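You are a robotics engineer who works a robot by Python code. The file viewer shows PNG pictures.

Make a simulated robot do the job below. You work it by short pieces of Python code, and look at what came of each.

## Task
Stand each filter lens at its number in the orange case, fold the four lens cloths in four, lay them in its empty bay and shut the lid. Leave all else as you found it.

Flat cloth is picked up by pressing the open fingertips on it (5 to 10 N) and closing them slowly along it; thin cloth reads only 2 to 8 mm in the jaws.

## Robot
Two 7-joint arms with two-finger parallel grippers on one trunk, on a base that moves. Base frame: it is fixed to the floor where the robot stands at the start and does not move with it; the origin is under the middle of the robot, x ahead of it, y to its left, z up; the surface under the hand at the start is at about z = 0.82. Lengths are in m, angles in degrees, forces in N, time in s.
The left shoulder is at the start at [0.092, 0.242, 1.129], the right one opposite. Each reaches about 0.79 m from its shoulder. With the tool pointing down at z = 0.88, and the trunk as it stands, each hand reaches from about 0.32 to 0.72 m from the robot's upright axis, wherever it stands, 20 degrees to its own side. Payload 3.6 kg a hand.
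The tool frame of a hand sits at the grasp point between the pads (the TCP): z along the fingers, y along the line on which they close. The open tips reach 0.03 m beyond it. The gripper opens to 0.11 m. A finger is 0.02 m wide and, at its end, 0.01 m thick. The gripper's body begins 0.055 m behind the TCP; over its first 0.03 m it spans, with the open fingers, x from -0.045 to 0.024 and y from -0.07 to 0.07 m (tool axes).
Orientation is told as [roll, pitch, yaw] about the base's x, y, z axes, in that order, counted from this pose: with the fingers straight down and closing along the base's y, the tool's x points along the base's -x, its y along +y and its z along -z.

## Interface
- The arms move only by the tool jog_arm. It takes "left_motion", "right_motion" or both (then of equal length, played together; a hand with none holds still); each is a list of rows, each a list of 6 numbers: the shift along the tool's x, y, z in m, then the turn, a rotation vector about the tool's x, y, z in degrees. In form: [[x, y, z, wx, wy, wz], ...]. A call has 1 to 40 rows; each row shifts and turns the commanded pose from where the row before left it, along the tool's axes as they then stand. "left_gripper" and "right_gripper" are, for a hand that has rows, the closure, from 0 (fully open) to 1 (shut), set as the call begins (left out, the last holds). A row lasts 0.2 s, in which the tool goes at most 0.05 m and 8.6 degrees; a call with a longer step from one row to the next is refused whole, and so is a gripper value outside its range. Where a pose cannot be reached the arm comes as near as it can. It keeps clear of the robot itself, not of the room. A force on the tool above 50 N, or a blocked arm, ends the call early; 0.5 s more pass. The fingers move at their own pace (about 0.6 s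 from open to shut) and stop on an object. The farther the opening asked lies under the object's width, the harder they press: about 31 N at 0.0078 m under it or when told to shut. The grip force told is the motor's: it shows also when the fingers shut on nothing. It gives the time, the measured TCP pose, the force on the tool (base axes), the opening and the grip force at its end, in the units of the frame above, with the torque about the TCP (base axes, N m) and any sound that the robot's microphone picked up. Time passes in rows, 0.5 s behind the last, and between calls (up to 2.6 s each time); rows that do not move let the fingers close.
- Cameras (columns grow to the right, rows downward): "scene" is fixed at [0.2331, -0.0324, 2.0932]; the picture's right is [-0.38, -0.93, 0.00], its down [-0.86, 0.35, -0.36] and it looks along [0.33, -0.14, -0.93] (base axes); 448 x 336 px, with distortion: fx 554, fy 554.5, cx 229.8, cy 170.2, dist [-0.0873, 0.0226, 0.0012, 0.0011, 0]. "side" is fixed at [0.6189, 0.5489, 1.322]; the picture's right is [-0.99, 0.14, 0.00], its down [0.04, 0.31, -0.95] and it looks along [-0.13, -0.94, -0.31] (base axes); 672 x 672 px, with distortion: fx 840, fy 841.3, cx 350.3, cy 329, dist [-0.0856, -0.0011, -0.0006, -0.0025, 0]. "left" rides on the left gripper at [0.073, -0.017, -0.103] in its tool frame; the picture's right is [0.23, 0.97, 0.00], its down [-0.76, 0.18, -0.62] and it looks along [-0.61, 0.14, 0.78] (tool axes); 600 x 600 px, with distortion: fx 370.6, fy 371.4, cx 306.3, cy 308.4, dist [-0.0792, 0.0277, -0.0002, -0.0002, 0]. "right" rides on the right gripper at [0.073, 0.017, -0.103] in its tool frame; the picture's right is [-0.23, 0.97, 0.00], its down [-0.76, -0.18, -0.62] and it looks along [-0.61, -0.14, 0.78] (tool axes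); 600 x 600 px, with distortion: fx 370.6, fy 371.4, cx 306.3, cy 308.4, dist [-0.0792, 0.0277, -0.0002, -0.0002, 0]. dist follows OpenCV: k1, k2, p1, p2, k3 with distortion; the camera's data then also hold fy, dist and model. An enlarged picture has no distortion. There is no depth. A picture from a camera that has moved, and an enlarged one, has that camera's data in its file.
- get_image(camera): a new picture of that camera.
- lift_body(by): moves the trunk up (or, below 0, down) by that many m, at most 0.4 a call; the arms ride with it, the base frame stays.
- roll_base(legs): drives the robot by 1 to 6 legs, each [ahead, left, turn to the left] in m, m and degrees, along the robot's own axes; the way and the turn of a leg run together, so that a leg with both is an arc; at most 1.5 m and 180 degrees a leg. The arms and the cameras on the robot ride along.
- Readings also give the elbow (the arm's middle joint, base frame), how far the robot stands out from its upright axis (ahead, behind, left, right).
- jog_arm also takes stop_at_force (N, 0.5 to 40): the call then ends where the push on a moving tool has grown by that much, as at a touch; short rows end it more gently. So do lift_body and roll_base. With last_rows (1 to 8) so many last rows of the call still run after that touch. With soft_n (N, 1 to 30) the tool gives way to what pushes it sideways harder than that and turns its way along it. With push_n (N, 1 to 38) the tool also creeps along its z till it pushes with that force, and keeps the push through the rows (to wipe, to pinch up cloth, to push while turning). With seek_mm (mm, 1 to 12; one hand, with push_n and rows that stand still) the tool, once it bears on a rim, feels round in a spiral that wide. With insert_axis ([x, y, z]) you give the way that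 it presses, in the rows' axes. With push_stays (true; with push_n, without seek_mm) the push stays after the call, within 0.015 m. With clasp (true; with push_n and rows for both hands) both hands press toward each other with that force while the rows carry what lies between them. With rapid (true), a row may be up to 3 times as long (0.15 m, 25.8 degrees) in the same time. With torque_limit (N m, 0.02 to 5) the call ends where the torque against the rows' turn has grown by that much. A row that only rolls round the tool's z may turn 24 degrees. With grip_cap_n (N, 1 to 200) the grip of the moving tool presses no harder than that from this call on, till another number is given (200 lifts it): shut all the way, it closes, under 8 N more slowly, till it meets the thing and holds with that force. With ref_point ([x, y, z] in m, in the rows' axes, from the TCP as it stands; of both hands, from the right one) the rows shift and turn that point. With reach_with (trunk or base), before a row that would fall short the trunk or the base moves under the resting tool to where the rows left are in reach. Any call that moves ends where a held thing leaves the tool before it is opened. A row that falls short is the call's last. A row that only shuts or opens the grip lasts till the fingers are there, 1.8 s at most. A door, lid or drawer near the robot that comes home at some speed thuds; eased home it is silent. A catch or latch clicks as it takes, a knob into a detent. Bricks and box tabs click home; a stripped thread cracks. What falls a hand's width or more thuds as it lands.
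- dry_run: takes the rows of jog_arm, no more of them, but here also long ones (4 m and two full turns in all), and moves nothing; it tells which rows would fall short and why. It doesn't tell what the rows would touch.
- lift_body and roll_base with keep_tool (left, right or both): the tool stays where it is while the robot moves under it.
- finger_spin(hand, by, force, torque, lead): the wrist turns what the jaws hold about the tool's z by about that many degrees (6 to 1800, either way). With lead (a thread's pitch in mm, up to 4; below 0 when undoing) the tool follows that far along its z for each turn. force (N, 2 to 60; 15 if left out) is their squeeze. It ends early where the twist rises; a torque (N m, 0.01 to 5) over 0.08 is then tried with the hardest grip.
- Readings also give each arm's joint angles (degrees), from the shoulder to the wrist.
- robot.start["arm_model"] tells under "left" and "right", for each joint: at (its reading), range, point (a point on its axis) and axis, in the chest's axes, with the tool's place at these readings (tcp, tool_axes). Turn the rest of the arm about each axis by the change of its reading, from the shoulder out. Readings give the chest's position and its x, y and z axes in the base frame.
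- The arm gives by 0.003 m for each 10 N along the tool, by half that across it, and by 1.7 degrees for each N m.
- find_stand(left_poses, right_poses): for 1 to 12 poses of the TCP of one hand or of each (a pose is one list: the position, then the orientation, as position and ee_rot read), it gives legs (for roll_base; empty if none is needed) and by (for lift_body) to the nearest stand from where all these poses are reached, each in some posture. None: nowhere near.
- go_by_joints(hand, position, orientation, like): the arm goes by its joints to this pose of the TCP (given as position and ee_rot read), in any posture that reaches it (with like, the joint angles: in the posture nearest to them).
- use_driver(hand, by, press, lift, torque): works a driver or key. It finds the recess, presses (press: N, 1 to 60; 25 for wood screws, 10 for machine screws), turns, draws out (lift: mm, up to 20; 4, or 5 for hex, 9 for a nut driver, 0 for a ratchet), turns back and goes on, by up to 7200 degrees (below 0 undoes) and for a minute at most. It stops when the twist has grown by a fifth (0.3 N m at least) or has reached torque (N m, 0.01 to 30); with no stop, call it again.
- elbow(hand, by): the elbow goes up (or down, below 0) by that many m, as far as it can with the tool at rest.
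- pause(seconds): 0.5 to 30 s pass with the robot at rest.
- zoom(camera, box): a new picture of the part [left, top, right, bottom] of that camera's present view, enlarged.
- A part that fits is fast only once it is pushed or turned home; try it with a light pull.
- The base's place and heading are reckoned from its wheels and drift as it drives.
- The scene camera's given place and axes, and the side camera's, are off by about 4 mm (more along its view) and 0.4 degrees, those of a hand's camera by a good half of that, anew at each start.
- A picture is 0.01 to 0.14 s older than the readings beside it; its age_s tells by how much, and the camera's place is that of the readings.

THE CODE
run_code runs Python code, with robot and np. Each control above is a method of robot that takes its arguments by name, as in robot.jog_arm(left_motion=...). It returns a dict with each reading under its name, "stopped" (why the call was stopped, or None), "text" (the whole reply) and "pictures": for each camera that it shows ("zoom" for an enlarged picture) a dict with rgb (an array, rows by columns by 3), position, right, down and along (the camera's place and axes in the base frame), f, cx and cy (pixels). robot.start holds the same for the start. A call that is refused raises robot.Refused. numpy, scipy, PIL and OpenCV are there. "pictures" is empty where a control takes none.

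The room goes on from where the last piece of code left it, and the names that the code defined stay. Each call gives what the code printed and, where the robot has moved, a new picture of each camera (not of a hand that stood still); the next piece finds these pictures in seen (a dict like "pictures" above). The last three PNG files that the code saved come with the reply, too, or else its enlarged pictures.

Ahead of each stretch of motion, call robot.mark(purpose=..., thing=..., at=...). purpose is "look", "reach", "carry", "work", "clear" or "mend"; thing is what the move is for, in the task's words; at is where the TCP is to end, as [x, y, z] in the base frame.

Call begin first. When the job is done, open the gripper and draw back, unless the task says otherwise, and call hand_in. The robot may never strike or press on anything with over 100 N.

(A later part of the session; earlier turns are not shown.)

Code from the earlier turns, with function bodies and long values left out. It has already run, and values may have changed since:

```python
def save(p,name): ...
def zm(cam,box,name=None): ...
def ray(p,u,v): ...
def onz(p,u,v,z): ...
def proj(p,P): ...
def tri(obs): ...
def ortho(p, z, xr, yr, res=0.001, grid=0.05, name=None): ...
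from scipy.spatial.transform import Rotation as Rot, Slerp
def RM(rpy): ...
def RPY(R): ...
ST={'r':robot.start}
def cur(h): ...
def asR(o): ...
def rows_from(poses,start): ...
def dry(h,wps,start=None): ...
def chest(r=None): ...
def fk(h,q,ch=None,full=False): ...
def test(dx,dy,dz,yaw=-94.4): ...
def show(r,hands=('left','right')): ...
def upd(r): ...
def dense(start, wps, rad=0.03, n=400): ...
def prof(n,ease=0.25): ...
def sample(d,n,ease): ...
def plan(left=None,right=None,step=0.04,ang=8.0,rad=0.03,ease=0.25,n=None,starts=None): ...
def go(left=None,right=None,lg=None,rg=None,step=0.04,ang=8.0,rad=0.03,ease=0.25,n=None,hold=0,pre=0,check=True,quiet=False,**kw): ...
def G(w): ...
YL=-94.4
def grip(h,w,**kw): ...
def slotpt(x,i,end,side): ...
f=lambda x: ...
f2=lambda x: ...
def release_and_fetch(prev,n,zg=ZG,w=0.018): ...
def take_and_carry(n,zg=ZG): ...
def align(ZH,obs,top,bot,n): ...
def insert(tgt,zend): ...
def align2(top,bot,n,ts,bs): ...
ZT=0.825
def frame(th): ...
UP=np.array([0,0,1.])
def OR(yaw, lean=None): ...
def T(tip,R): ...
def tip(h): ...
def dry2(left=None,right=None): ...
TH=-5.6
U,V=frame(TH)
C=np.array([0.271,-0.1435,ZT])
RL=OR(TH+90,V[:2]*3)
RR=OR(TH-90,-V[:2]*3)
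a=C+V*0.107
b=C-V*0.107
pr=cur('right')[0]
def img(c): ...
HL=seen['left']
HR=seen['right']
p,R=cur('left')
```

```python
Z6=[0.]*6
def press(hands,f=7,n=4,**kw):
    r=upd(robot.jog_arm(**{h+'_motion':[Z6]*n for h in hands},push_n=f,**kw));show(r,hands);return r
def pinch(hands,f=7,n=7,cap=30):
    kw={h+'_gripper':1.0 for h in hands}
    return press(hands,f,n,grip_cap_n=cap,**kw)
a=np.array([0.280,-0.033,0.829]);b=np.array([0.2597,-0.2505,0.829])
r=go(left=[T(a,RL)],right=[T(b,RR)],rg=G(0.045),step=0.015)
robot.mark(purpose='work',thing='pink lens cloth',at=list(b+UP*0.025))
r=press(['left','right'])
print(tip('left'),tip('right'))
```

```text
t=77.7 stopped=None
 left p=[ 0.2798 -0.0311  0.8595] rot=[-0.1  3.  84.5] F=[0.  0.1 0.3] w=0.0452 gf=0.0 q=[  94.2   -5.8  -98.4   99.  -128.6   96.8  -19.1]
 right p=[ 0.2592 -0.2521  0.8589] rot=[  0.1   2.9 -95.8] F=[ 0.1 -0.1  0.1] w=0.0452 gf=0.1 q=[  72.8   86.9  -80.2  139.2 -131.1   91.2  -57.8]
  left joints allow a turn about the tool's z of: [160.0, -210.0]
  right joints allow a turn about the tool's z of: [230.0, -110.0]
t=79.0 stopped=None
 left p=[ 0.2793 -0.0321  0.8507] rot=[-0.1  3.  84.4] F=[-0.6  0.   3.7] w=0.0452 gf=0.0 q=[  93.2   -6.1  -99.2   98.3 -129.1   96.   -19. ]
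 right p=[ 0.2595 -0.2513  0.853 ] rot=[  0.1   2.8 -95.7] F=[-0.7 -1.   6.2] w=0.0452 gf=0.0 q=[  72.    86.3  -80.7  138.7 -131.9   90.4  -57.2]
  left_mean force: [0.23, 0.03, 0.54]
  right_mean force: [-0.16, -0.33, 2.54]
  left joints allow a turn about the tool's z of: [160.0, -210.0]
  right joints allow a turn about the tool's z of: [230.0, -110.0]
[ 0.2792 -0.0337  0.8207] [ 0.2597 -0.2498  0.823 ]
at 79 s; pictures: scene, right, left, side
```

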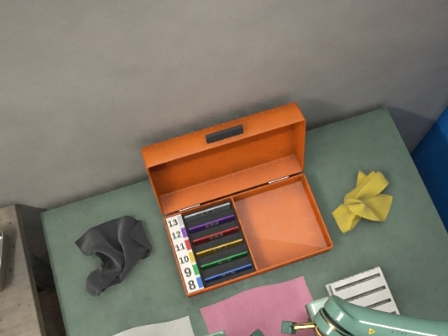

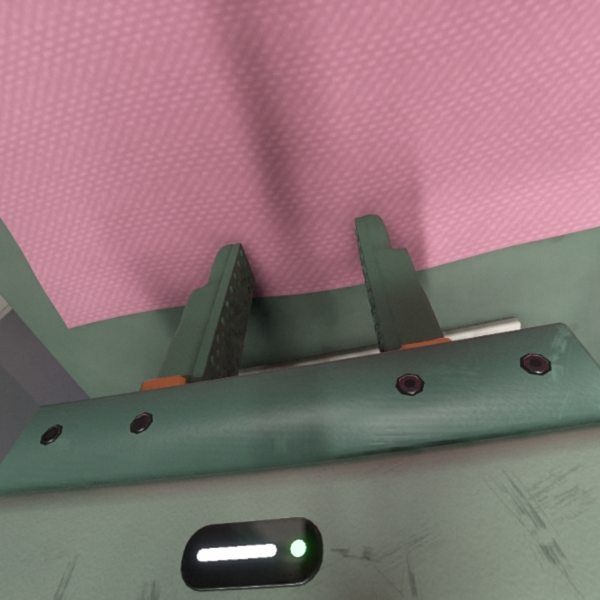

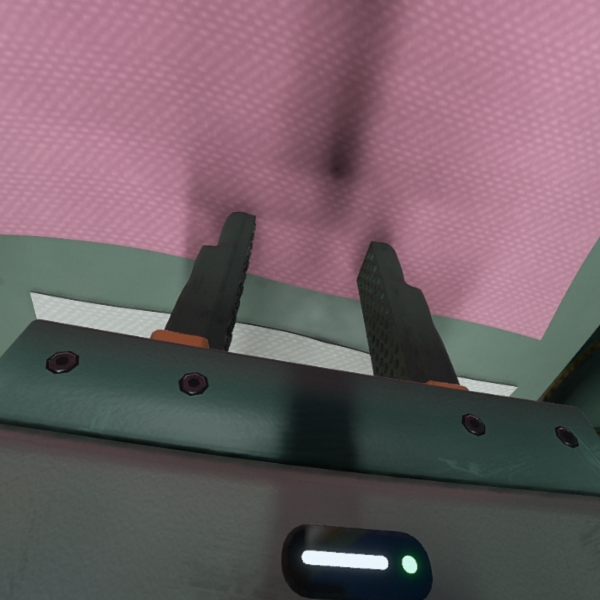

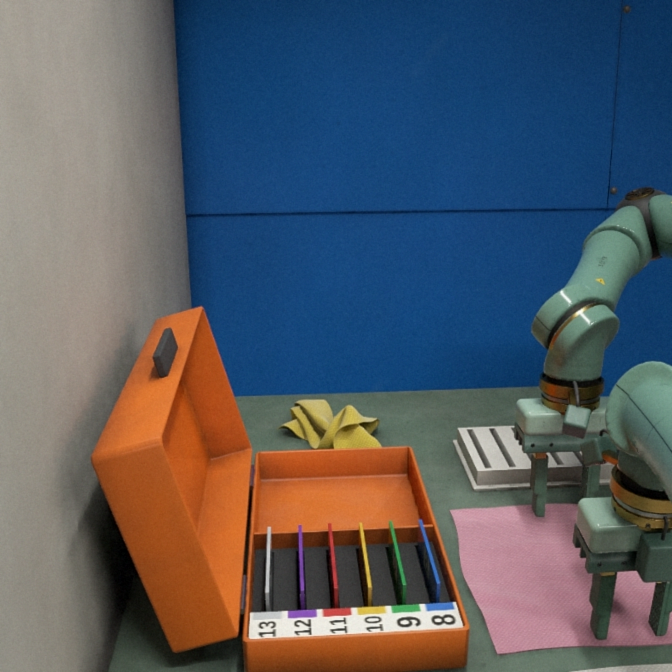

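```python
r=press(['left','right'],n=2)
r=pinch(['left','right'])
```

```text
t=79.5 stopped=None
 left p=[ 0.2793 -0.0322  0.8506] rot=[-0.1  3.  84.5] F=[-0.3  0.7  6.8] w=0.0452 gf=0.1 q=[  93.2   -6.1  -99.3   98.2 -129.1   96.   -19. ]
 right p=[ 0.2595 -0.2513  0.853 ] rot=[  0.1   2.8 -95.7] F=[-0.5 -1.   5.9] w=0.0452 gf=0.0 q=[  72.    86.3  -80.7  138.7 -131.9   90.5  -57.2]
  left_mean force: [-0.32, 0.21, 4.04]
  right_mean force: [-0.46, -0.76, 6.69]
  left joints allow a turn about the tool's z of: [160.0, -210.0]
  right joints allow a turn about the tool's z of: [230.0, -110.0]
t=82.2 stopped=None
 left p=[ 0.2794 -0.0324  0.8507] rot=[-0.1  3.2 84.5] F=[-0.8 -1.3  8.9] w=0.0026 gf=30.7 q=[  93.1   -6.1  -99.2   98.2 -129.1   95.8  -19. ]
 right p=[ 0.2595 -0.251   0.8531] rot=[  0.2   3.  -95.7] F=[0.3 0.4 6. ] w=0.0029 gf=30.9 q=[  71.9   86.4  -80.6  138.8 -131.8   90.1  -57.2]
  left_mean force: [-0.68, -1.34, 6.91]
  right_mean force: [-0.03, 0.5, 7.01]
  left joints allow a turn about the tool's z of: [160.0, -210.0]
  right joints allow a turn about the tool's z of: [230.0, -110.0]
at 82 s; pictures: scene, right, left, side
```

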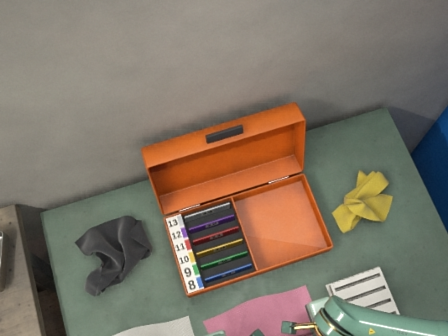

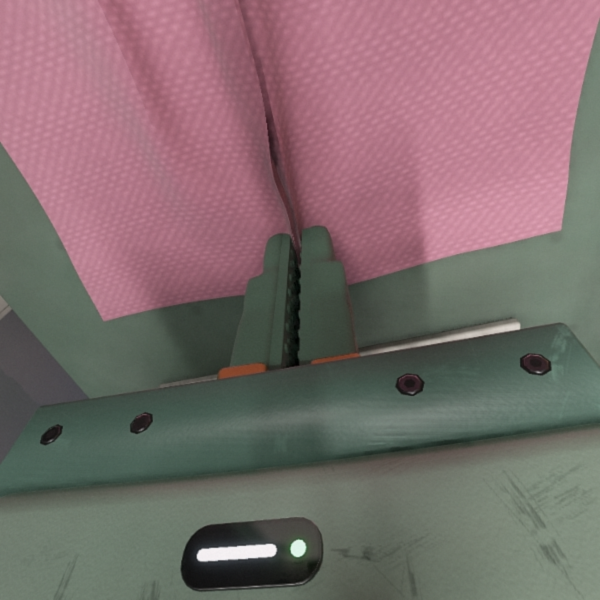

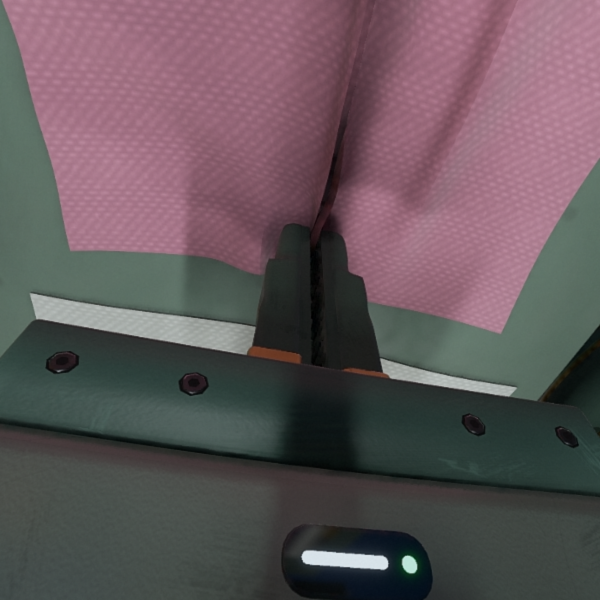

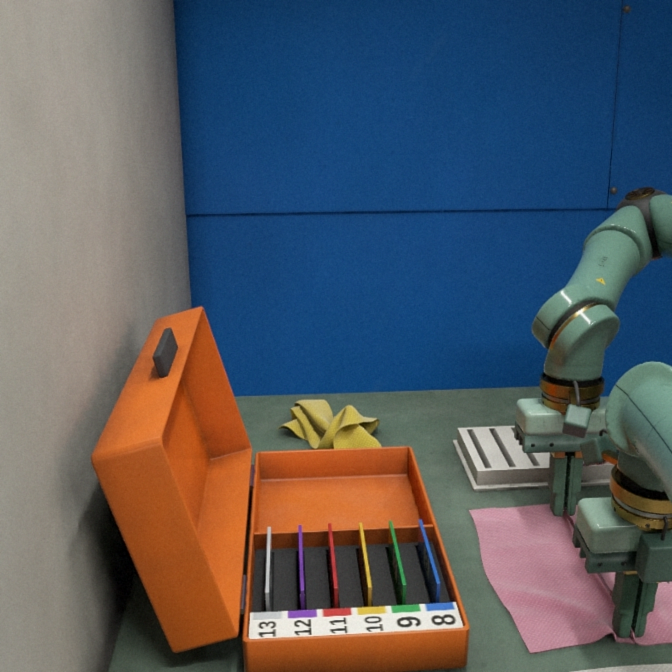

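```python
ZT=0.823
a=tip('left');b=tip('right');a0=a.copy();b0=b.copy()
RL2=OR(TH+90,V[:2]*3+U[:2]*18);RR2=OR(TH-90,-V[:2]*3+U[:2]*18)
r=go(left=[T(a+UP*0.05-U*0.005,OR(TH+90,V[:2]*3+U[:2]*7)),T(a+UP*0.122-U*0.035,RL2)],right=[T(b+UP*0.05-U*0.005,OR(TH-90,-V[:2]*3+U[:2]*7)),T(b+UP*0.122-U*0.035,RR2)],step=0.022)
ZS=zm('side',[470,420,672,672],'c.png')
```

```text
t=84.1 stopped=None
 left p=[ 0.2536 -0.0301  0.9685] rot=[17.7  2.9 85.1] F=[ 0.4 -1.6 -0.4] w=0.0026 gf=30.4 q=[ 101.3   -5.7  -86.1   94.4 -107.5  108.6  -29.8]
 right p=[ 0.2337 -0.2489  0.9718] rot=[-18.1   3.1 -96.4] F=[0.5 2.1 0.1] w=0.0029 gf=31.2 q=[  86.1   83.9  -68.6  134.9 -115.5  128.2  -76.4]
  left joints allow a turn about the tool's z of: [140.0, -230.0]
  right joints allow a turn about the tool's z of: [250.0, -90.0]
at 84 s; pictures: scene, right, left, side, c.png
```

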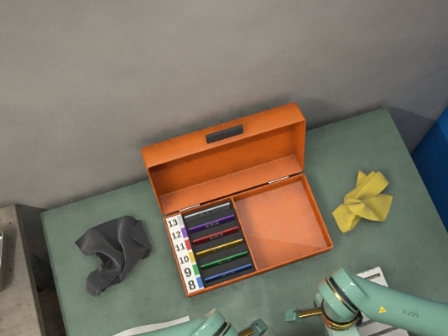

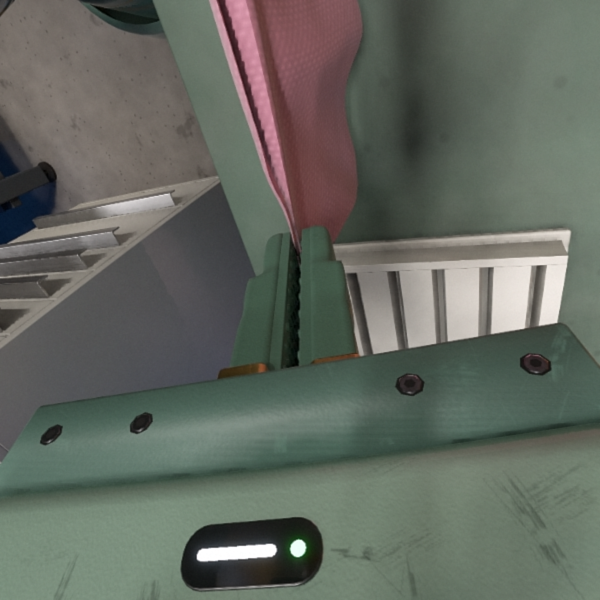

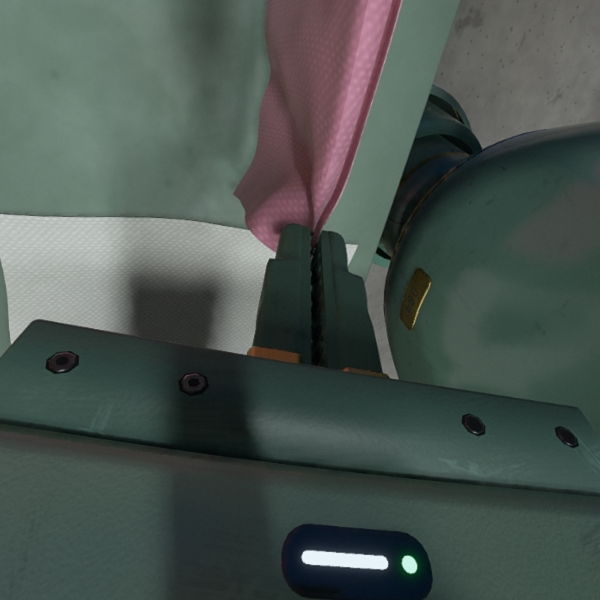

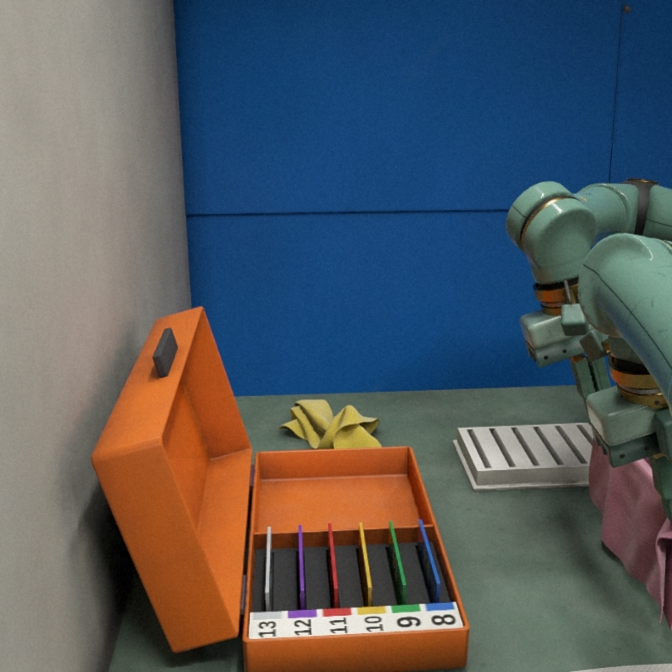

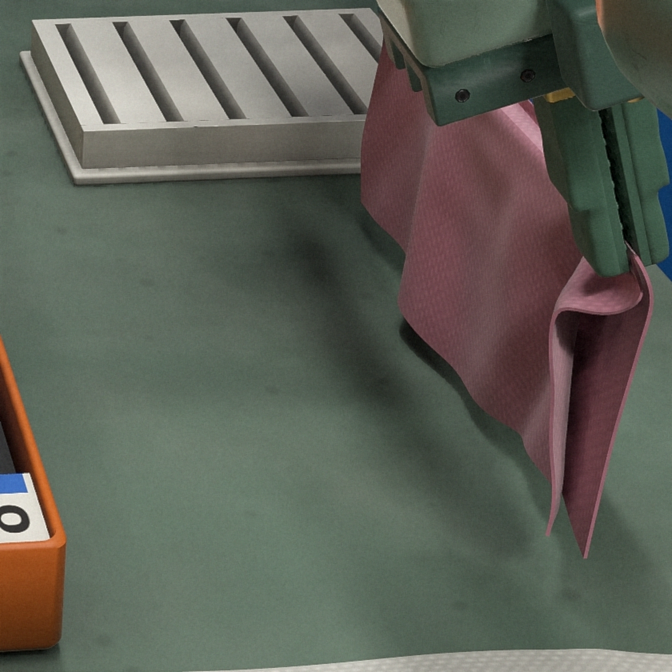

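```python
a=a0-U*0.035;b=b0-U*0.035
def both(path,a,b,th,side=3):
    U,V=frame(th)
    return ([T(a+U*f+UP*h,OR(th+90,V[:2]*side+U[:2]*l)) for f,h,l in path],[T(b+U*f+UP*h,OR(th-90,-V[:2]*side+U[:2]*l)) for f,h,l in path])
Lp,Rp=both([(0.03,0.103,18),(0.07,0.085,18),(0.10,0.058,16)],a,b,TH)
r=go(left=Lp,right=Rp,step=0.02,ease=0.15)
ZS=zm('side',[470,420,672,672],'c.png')
```

```text
t=87.4 stopped=None
 left p=[ 0.3521 -0.0397  0.9065] rot=[16.3  3.  84.4] F=[ 0.1 -1.   0. ] w=0.0026 gf=30.6 q=[  98.2   -9.4  -93.7   70.6 -109.2  106.2  -50.6]
 right p=[ 0.3329 -0.2588  0.9096] rot=[-15.9   3.  -95.9] F=[-0.1  1.   0.2] w=0.0029 gf=30.9 q=[  81.7   70.7  -73.6  114.  -125.2  122.4  -83.2]
  left joints allow a turn about the tool's z of: [120.0, -240.0]
  right joints allow a turn about the tool's z of: [280.0, -90.0]
at 87 s; pictures: scene, right, left, side, c.png
```

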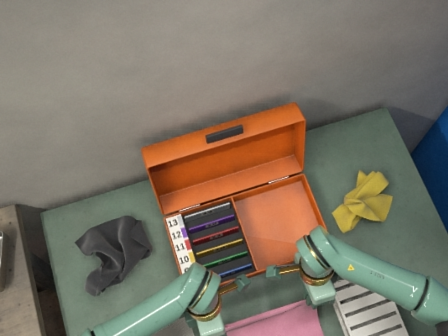

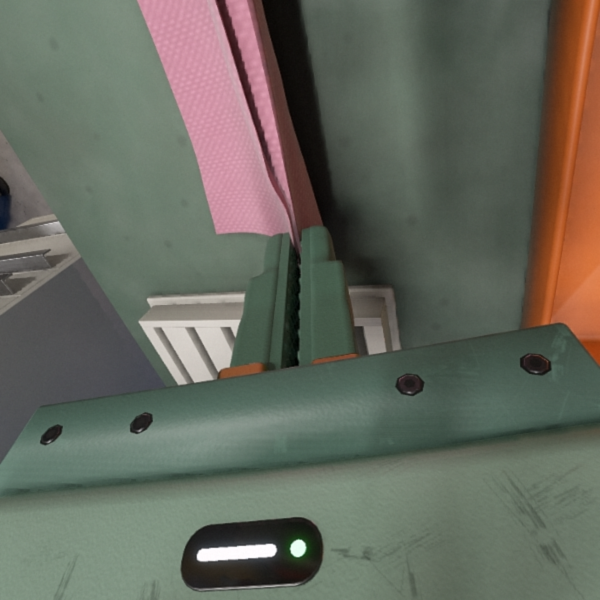

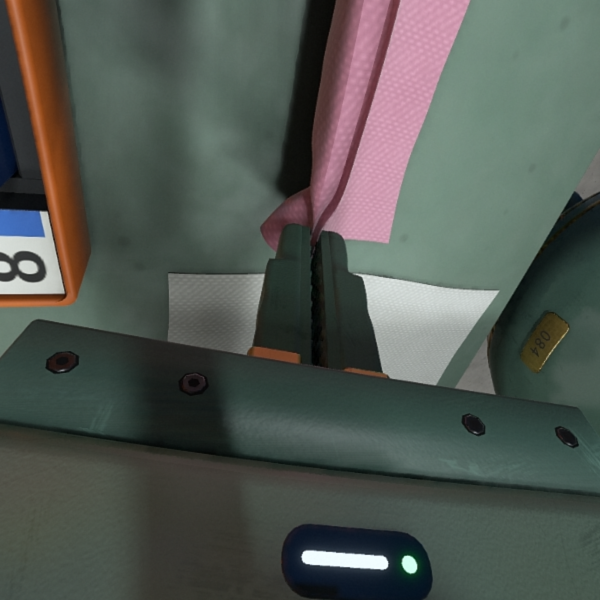

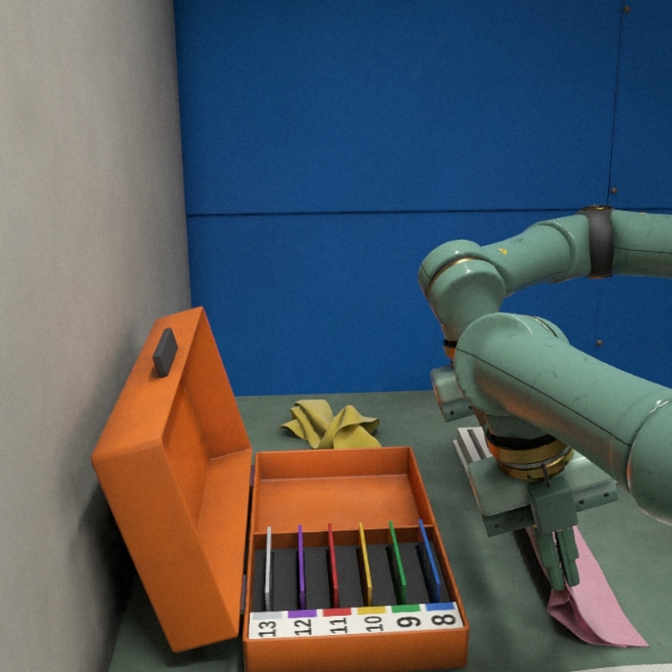

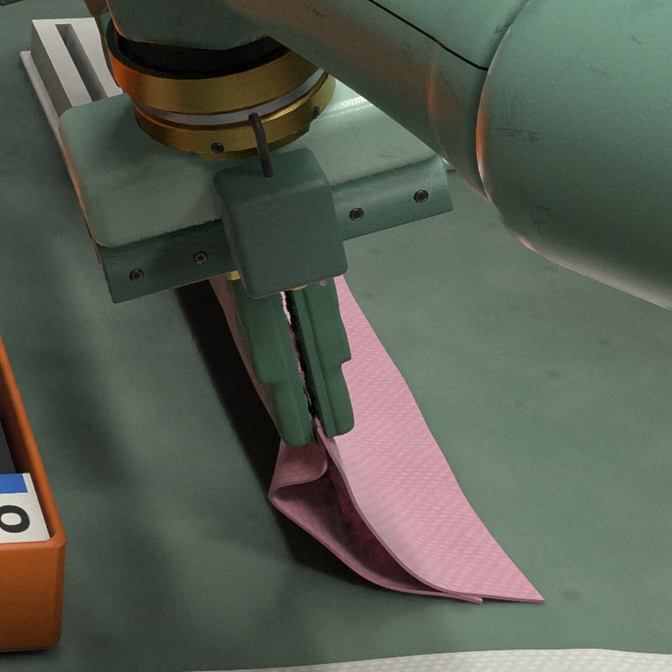

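```python
Lp,Rp=both([(0.128,0.03,13),(0.146,0.011,11)],a,b,TH)
r=go(left=Lp,right=Rp,step=0.02,ease=0.3)
robot.mark(purpose='clear',thing='pink lens cloth',at=list(cur('right')[0]+UP*0.06))
Lp,Rp=both([(0.146,0.03,11),(0.14,0.07,8)],a,b,TH)
r=go(left=Lp,right=Rp,lg=G(0.03),rg=G(0.03),pre=2,step=0.02)
ZS=zm('side',[450,450,672,672],'c.png')
ortho(img('left'),ZT,(0.15,0.5),(-0.3,0.1),res=0.0006,name='a.png');ortho(img('right'),ZT,(0.15,0.5),(-0.4,0.0),res=0.0006,name='b.png');
```

```text
t=88.7 stopped=None
 left p=[ 0.3964 -0.0436  0.8609] rot=[11.1  2.9 85. ] F=[-0.9 -0.2 -0.2] w=0.0026 gf=30.6 q=[  94.8  -12.5  -97.4   59.8 -112.2  100.2  -54.9]
 right p=[ 0.3759 -0.2621  0.863 ] rot=[-11.2   2.8 -95.7] F=[0.1 1.1 0.3] w=0.0029 gf=31.0 q=[  77.3   65.6  -74.3  105.7 -128.5  112.9  -82.4]
  left joints allow a turn about the tool's z of: [120.0, -240.0]
  right joints allow a turn about the tool's z of: [270.0, -90.0]
t=90.6 stopped=None
 left p=[ 0.3878 -0.0436  0.9208] rot=[ 8.   2.7 84.5] F=[ 0.3  0.1 -0.2] w=0.0296 gf=0.1 q=[ 102.   -10.3  -94.8   68.1 -111.5  103.2  -50.4]
 right p=[ 0.3681 -0.2618  0.9239] rot=[ -8.    2.9 -96. ] F=[ 0.1 -0.1  0. ] w=0.0299 gf=0.1 q=[  83.8   69.3  -72.   112.1 -127.9  119.4  -82.3]
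  left joints allow a turn about the tool's z of: [120.0, -240.0]
  right joints allow a turn about the tool's z of: [280.0, -90.0]
at 91 s; pictures: scene, right, left, side, c.png, a.png, b.png
```

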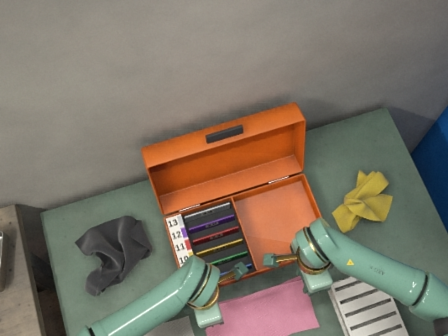

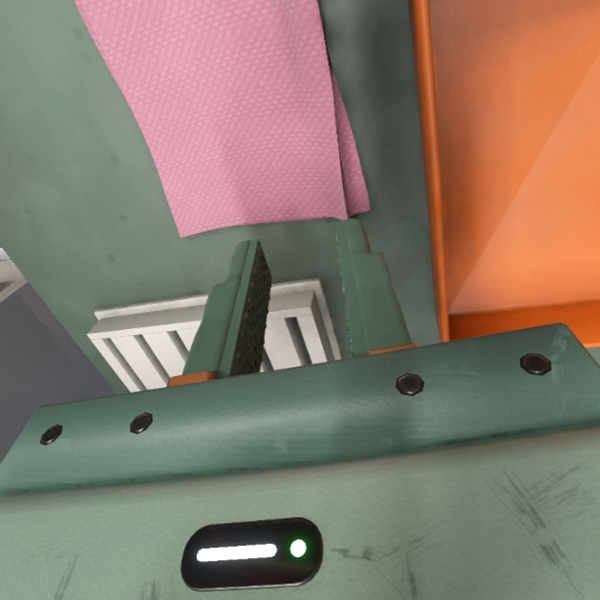

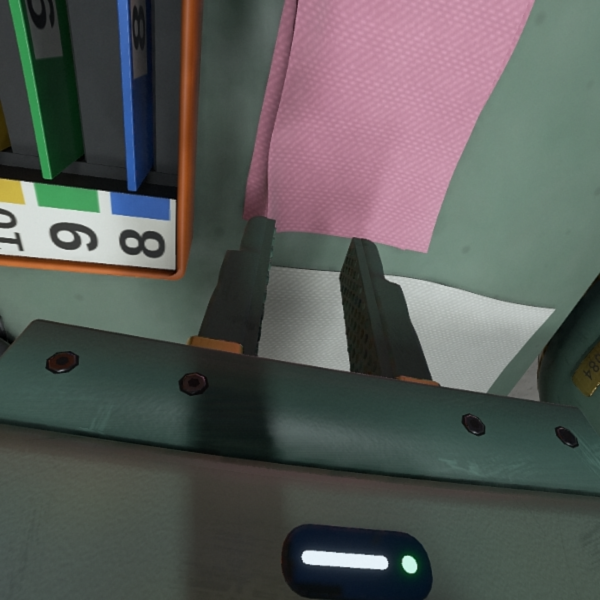

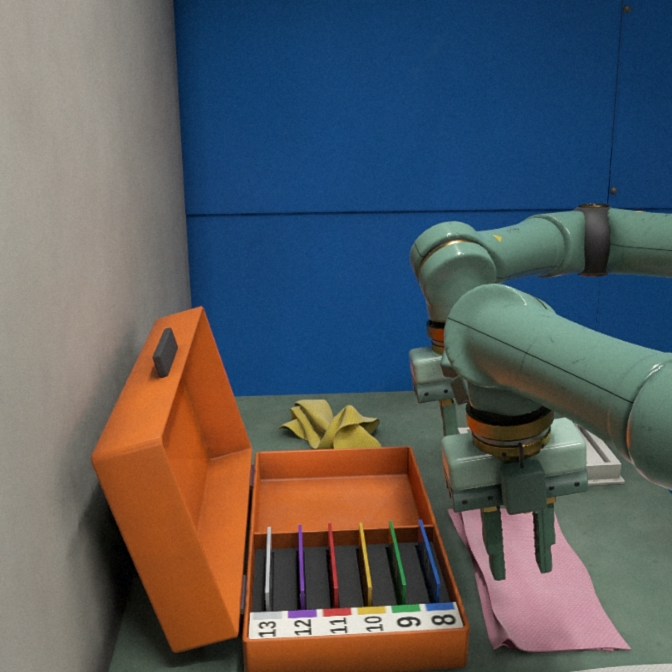

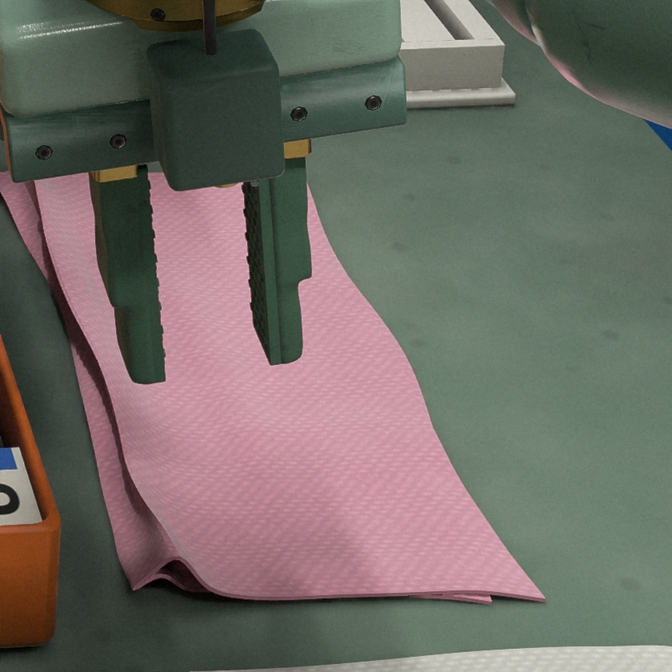

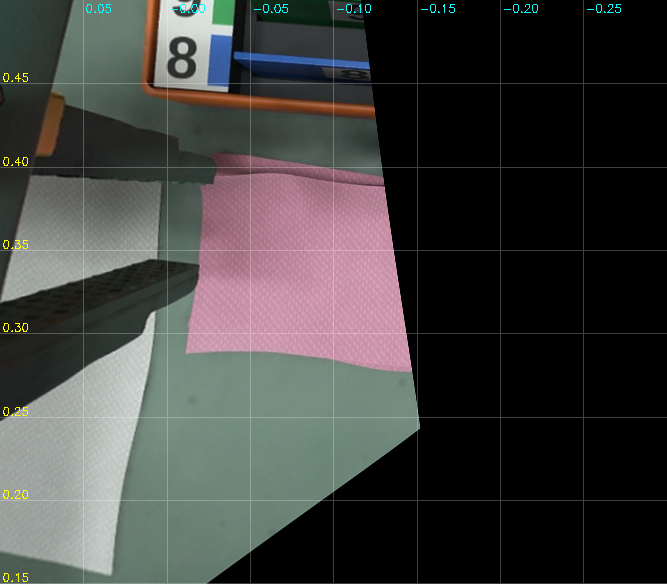

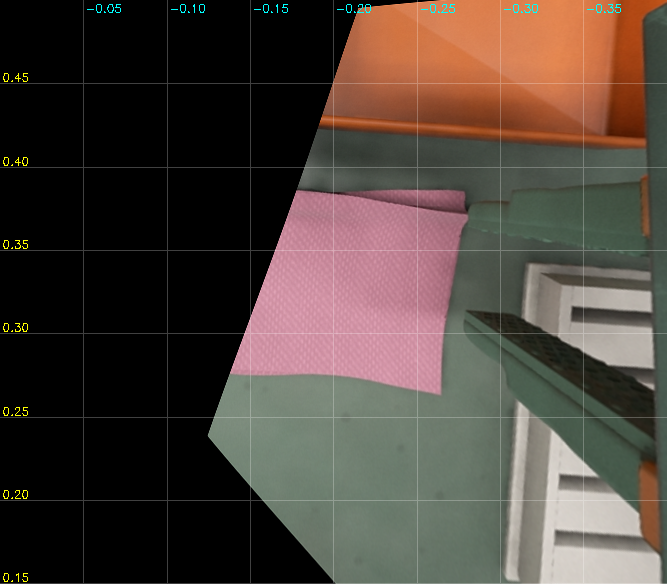

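```python
THW=-6.3;UW,VW=frame(THW)
aw=np.array([0.3045,0.245,ZT]);bw=np.array([0.280,0.033,ZT])
m=np.array([0.336,-0.143,ZT])
robot.mark(purpose='reach',thing='pink lens cloth',at=list(m+UP*0.03))
RM2=OR(TH-180)
r=go(left=[T(tip('left')+np.array([-0.03,0.12,0.03]),OR(THW+90,VW[:2]*3)),T(aw+UP*0.07,OR(THW+90,VW[:2]*3))],
     right=[T(np.array([0.345,-0.21,ZT+0.085]),OR(TH-135)),T(m+UP*0.05,OR(TH-172)),T(m+UP*0.025,RM2)],rg=G(0.04),lg=G(0.04))
ortho(img('left'),ZT,(0.1,0.5),(-0.05,0.35),res=0.0006,name='a.png');ortho(img('right'),ZT,(0.15,0.5),(-0.35,0.05),res=0.0006,name='b.png');
```

```text
t=93.9 stopped=None
 left p=[0.3041 0.2465 0.9219] rot=[ 0.1  3.4 83.5] F=[-0.6  0.   0.3] w=0.0397 gf=0.1 q=[ 104.8   49.5  -97.5  134.3 -121.1   98.   -41.9]
 right p=[ 0.336  -0.1429  0.8778] rot=[ -0.3   0.1 174.4] F=[-0.3 -0.3  0.2] w=0.0400 gf=0.0 q=[  66.4   53.5  -62.1  128.1 -151.2  125.5   29.4]
  left joints allow a turn about the tool's z of: [140.0, -240.0]
  right joints allow a turn about the tool's z of: [150.0, -220.0]
at 94 s; pictures: scene, right, left, side, a.png, b.png
```

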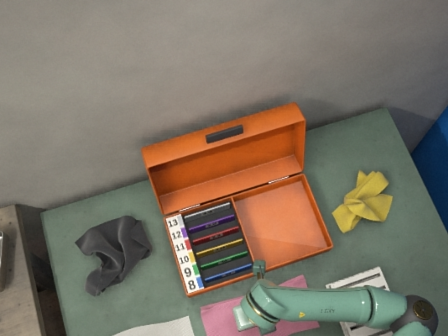

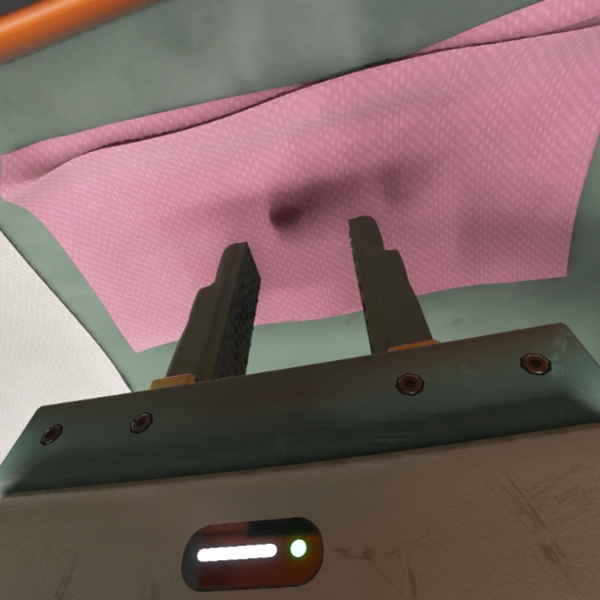

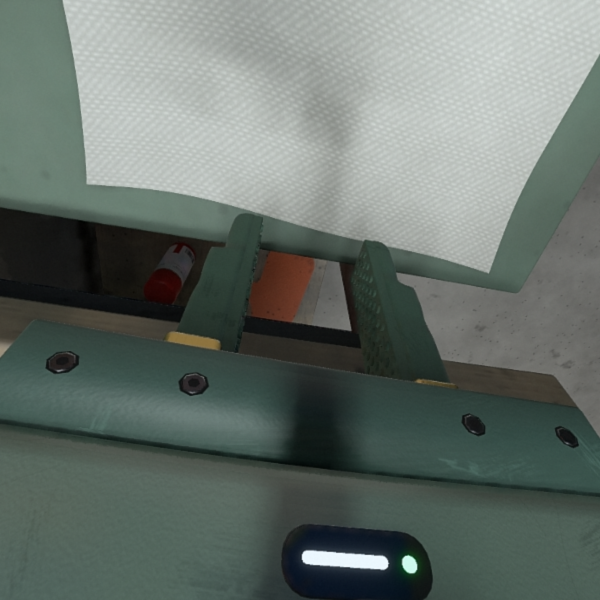

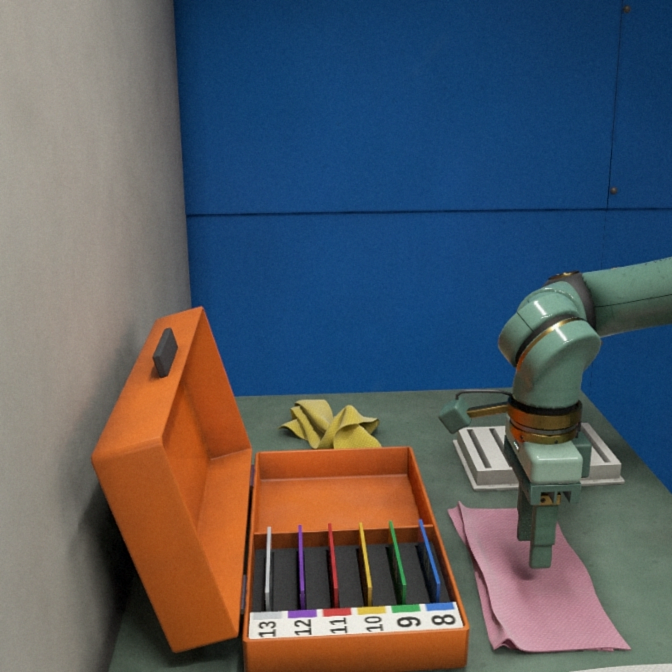

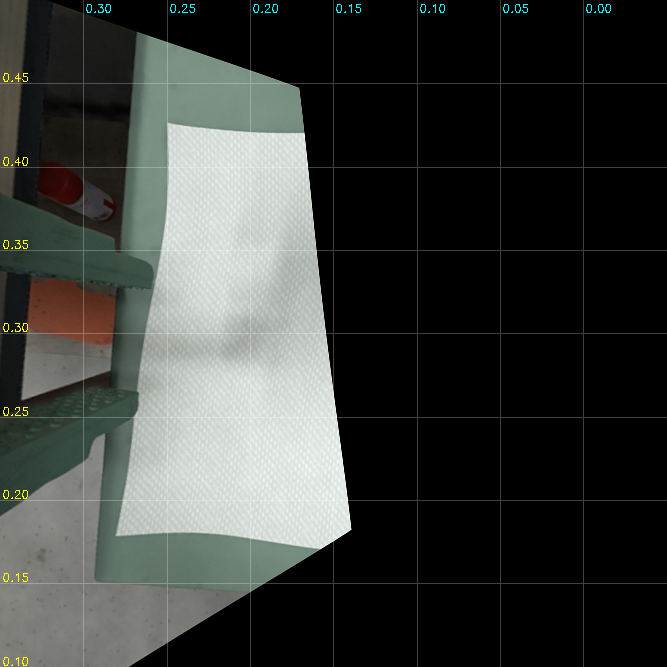

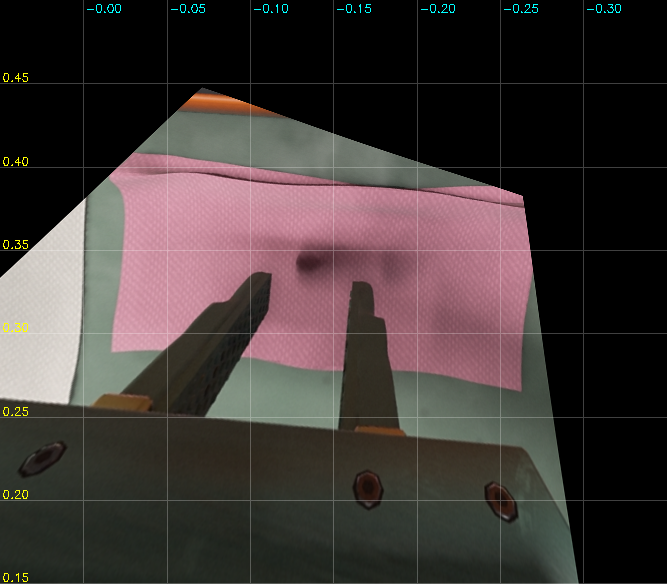

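```python
m=np.array([0.335,-0.1445,0.828])
r=go(right=[T(m,RM2)],step=0.015)
robot.mark(purpose='work',thing='pink lens cloth',at=list(m+UP*0.027))
r=press(['right'],f=8,n=5)
r=pinch(['right'],f=8,n=5)
ZS=zm('side',[440,480,640,672],'c.png')
```

```text
t=94.9 stopped=None
 right p=[ 0.3346 -0.1443  0.8576] rot=[  0.2  -0.1 174.6] F=[ 0.1  0.  -0.4] w=0.0400 gf=0.0 q=[  63.9   53.4  -63.2  127.2 -152.7  123.    29.9]
  right joints allow a turn about the tool's z of: [150.0, -230.0]
t=96.1 stopped=None
 right p=[ 0.3349 -0.1441  0.8531] rot=[  0.3   0.1 174.6] F=[0.8 0.  9.1] w=0.0400 gf=0.0 q=[  63.3   53.4  -63.6  127.  -153.2  122.3   30.1]
  left_mean force: [-0.04, 0.04, 0.28]
  right_mean force: [0.29, 0.11, 4.79]
  right joints allow a turn about the tool's z of: [150.0, -230.0]
t=102.1 stopped=None
 right p=[ 0.335  -0.1444  0.8534] rot=[ -0.1   0.2 174.7] F=[-0.6  1.1  6.3] w=0.0038 gf=9.5 q=[  63.1   53.6  -63.3  127.1 -152.9  121.8   30.1]
  left_mean force: [-0.02, 0.06, 0.17]
  right_mean force: [0.32, 0.71, 7.82]
  right joints allow a turn about the tool's z of: [150.0, -230.0]
at 102 s; pictures: scene, right, side, c.png
```

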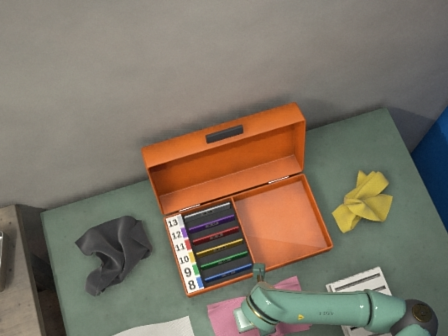

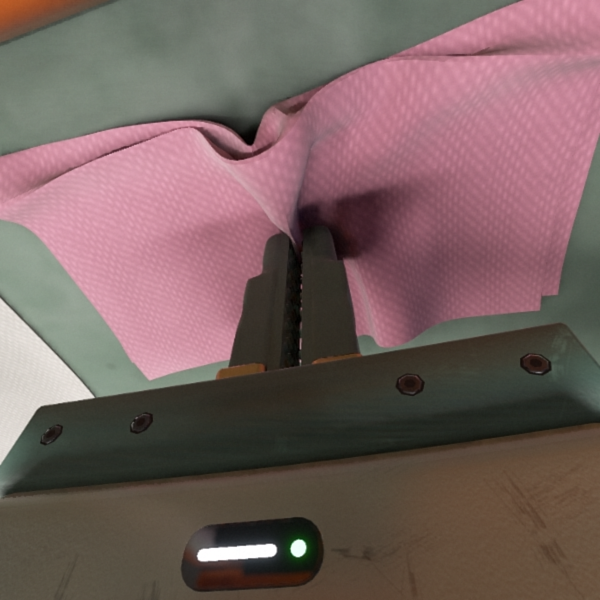

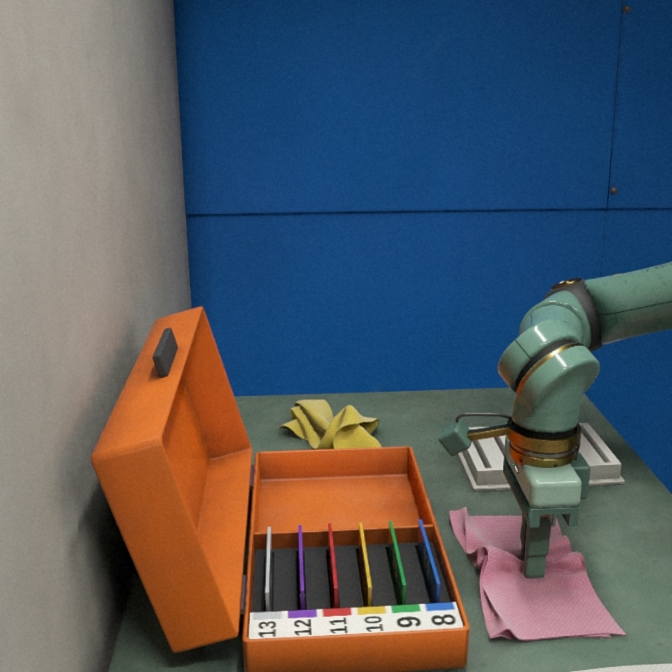

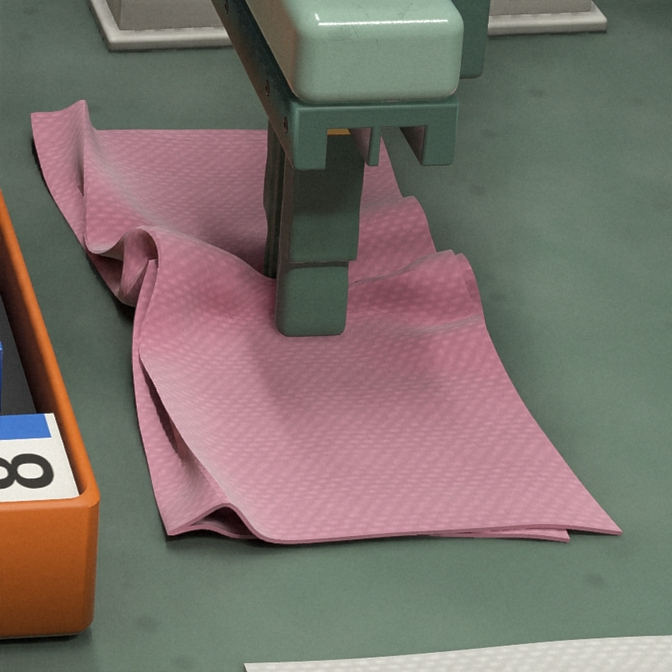

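```python
m0=tip('right')
r=go(right=[T(m0+UP*0.065,RM2)],rg=1.0,grip_cap_n=200,step=0.02)
ZS=zm('side',[440,460,640,660],'c.png')
```

```text
t=103.5 stopped=None
 right p=[ 0.3346 -0.1438  0.9151] rot=[  0.5  -0.1 174.1] F=[-0.2 -0.3  0. ] w=0.0035 gf=8.6 q=[  75.2   54.5  -64.5  129.5 -145.7  128.6   30.6]
  right joints allow a turn about the tool's z of: [150.0, -220.0]
at 103 s; pictures: scene, right, side, c.png
```

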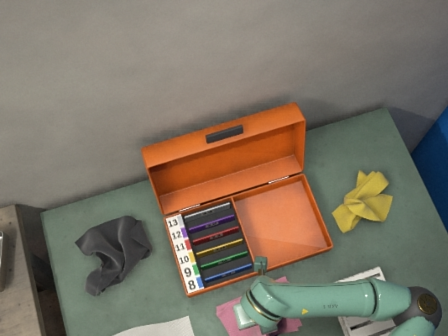

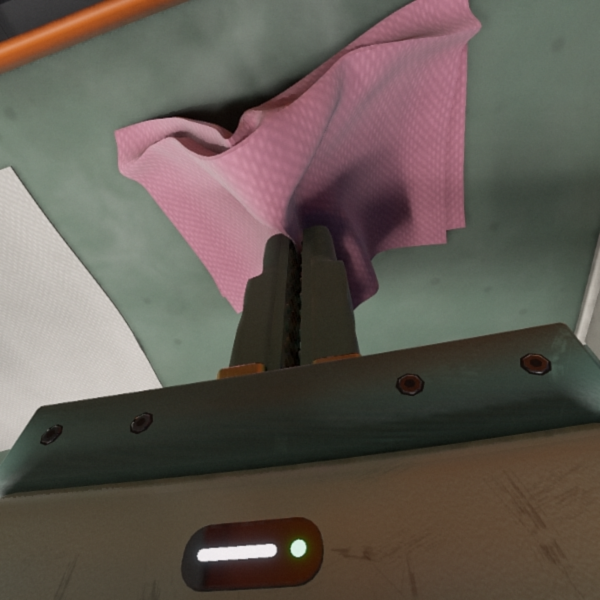

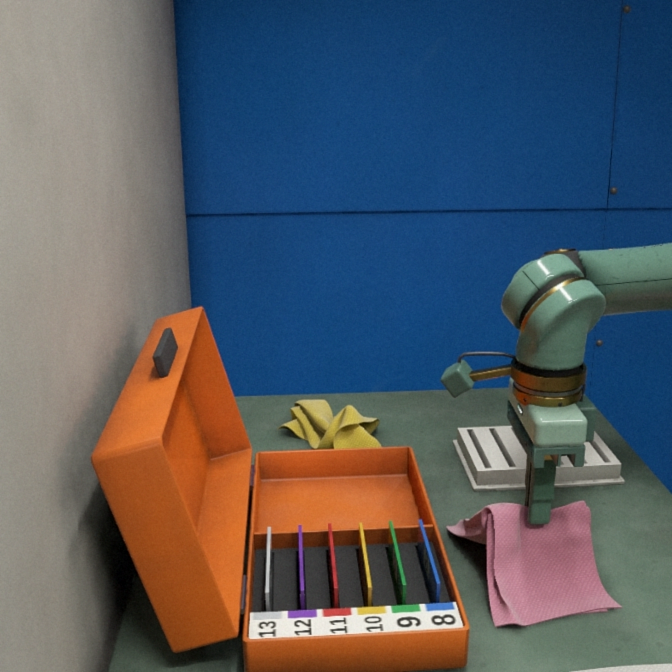

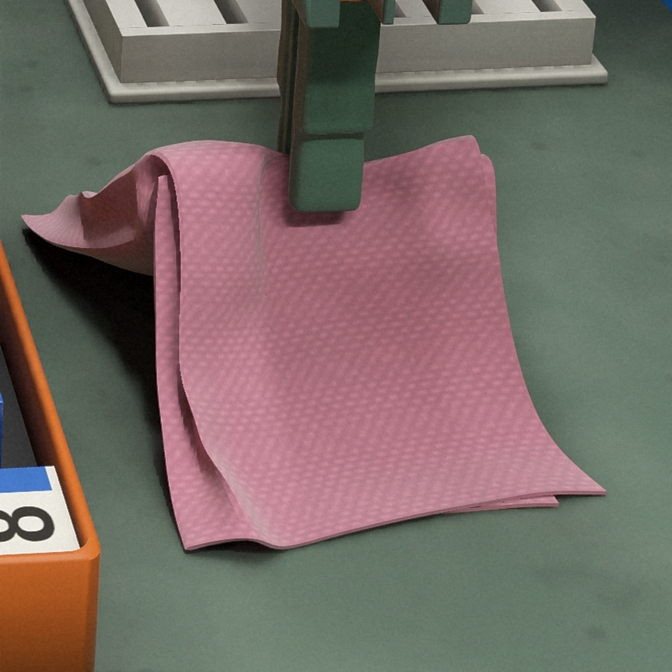

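```python
UC,VC=frame(-4.3)
BAY=np.array([0.514,-0.277,0.828])
robot.mark(purpose='carry',thing='pink lens cloth',at=list(BAY+UC*0.06+UP*0.045))
r=go(right=[T(m0+UP*0.15,OR(TH-175)),T(BAY-UC*0.15+VC*0.04+UP*0.155,OR(-4.3-112)),T(BAY-UC*0.14+UP*0.15,OR(-4.3-90))],step=0.025,ang=7)
ZS=zm('side',[420,370,620,570],'c.png')
```

```text
t=107.5 stopped=None
 right p=[ 0.3754 -0.2674  1.0071] rot=[ -0.1   0.4 -94.4] F=[-0.1 -0.1 -0.1] w=0.0035 gf=8.9 q=[ 104.6   71.1  -80.4  115.3 -127.5  125.3  -84.6]
  right joints allow a turn about the tool's z of: [280.0, -90.0]
at 108 s; pictures: scene, right, side, c.png
```

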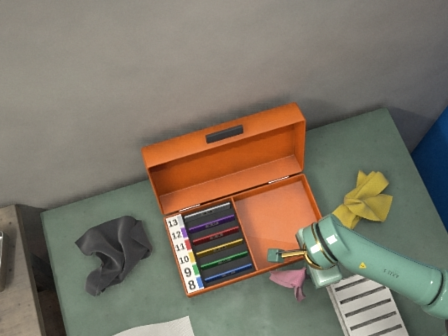

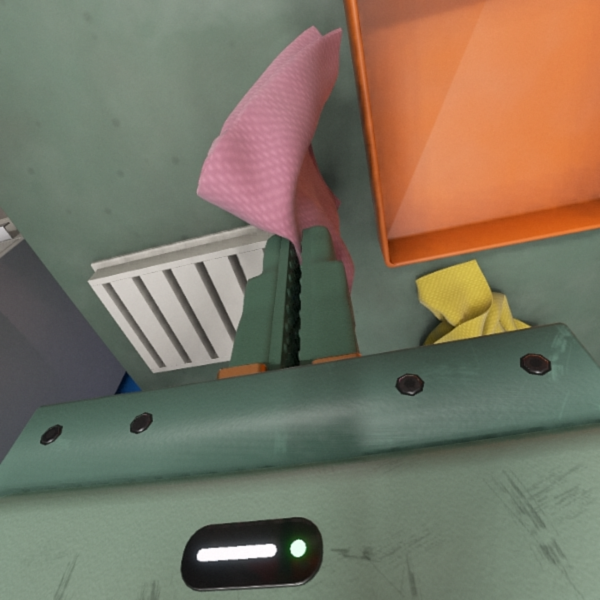

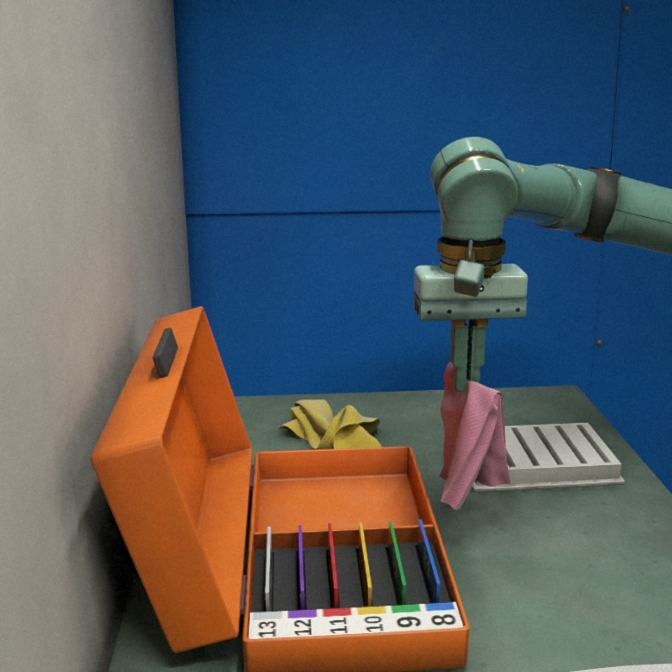

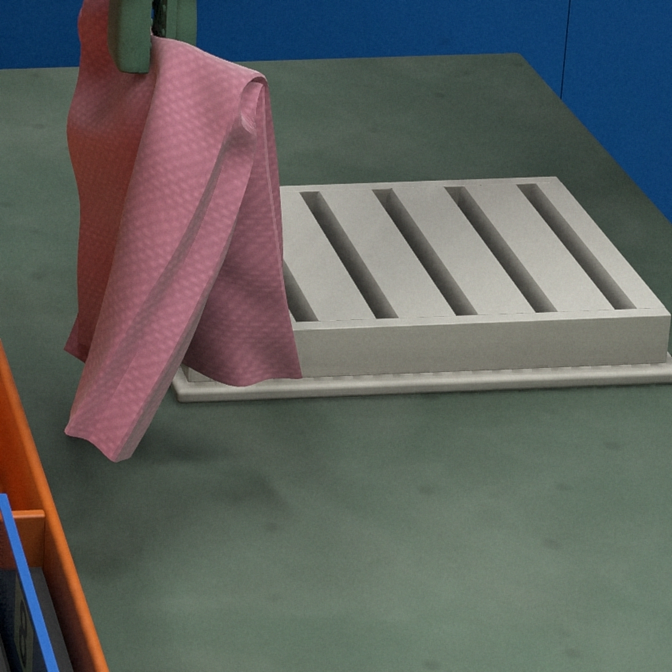

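```python
ZA=zm('scene',[240,230,340,330],'a.png')
ZB=zm('right',[170,10,450,330],'b.png')
print(tri([(seen['right'],200,192),(ZS,262,78)]),tri([(seen['right'],314,27),(ZS,122,460)]),tri([(seen['right'],340,29),(ZS,66,433)]))
print(tip('right'))
```

```text
(array([ 0.3498, -0.2293,  0.988 ]), [0.0004, 0.0004]) (array([ 0.4006, -0.1974,  0.8734]), [0.0009, 0.0009]) (array([ 0.4152, -0.2029,  0.8808]), [0.0016, 0.0016])
[ 0.3754 -0.2672  0.9771]
at 108 s; pictures: a.png, b.png
```

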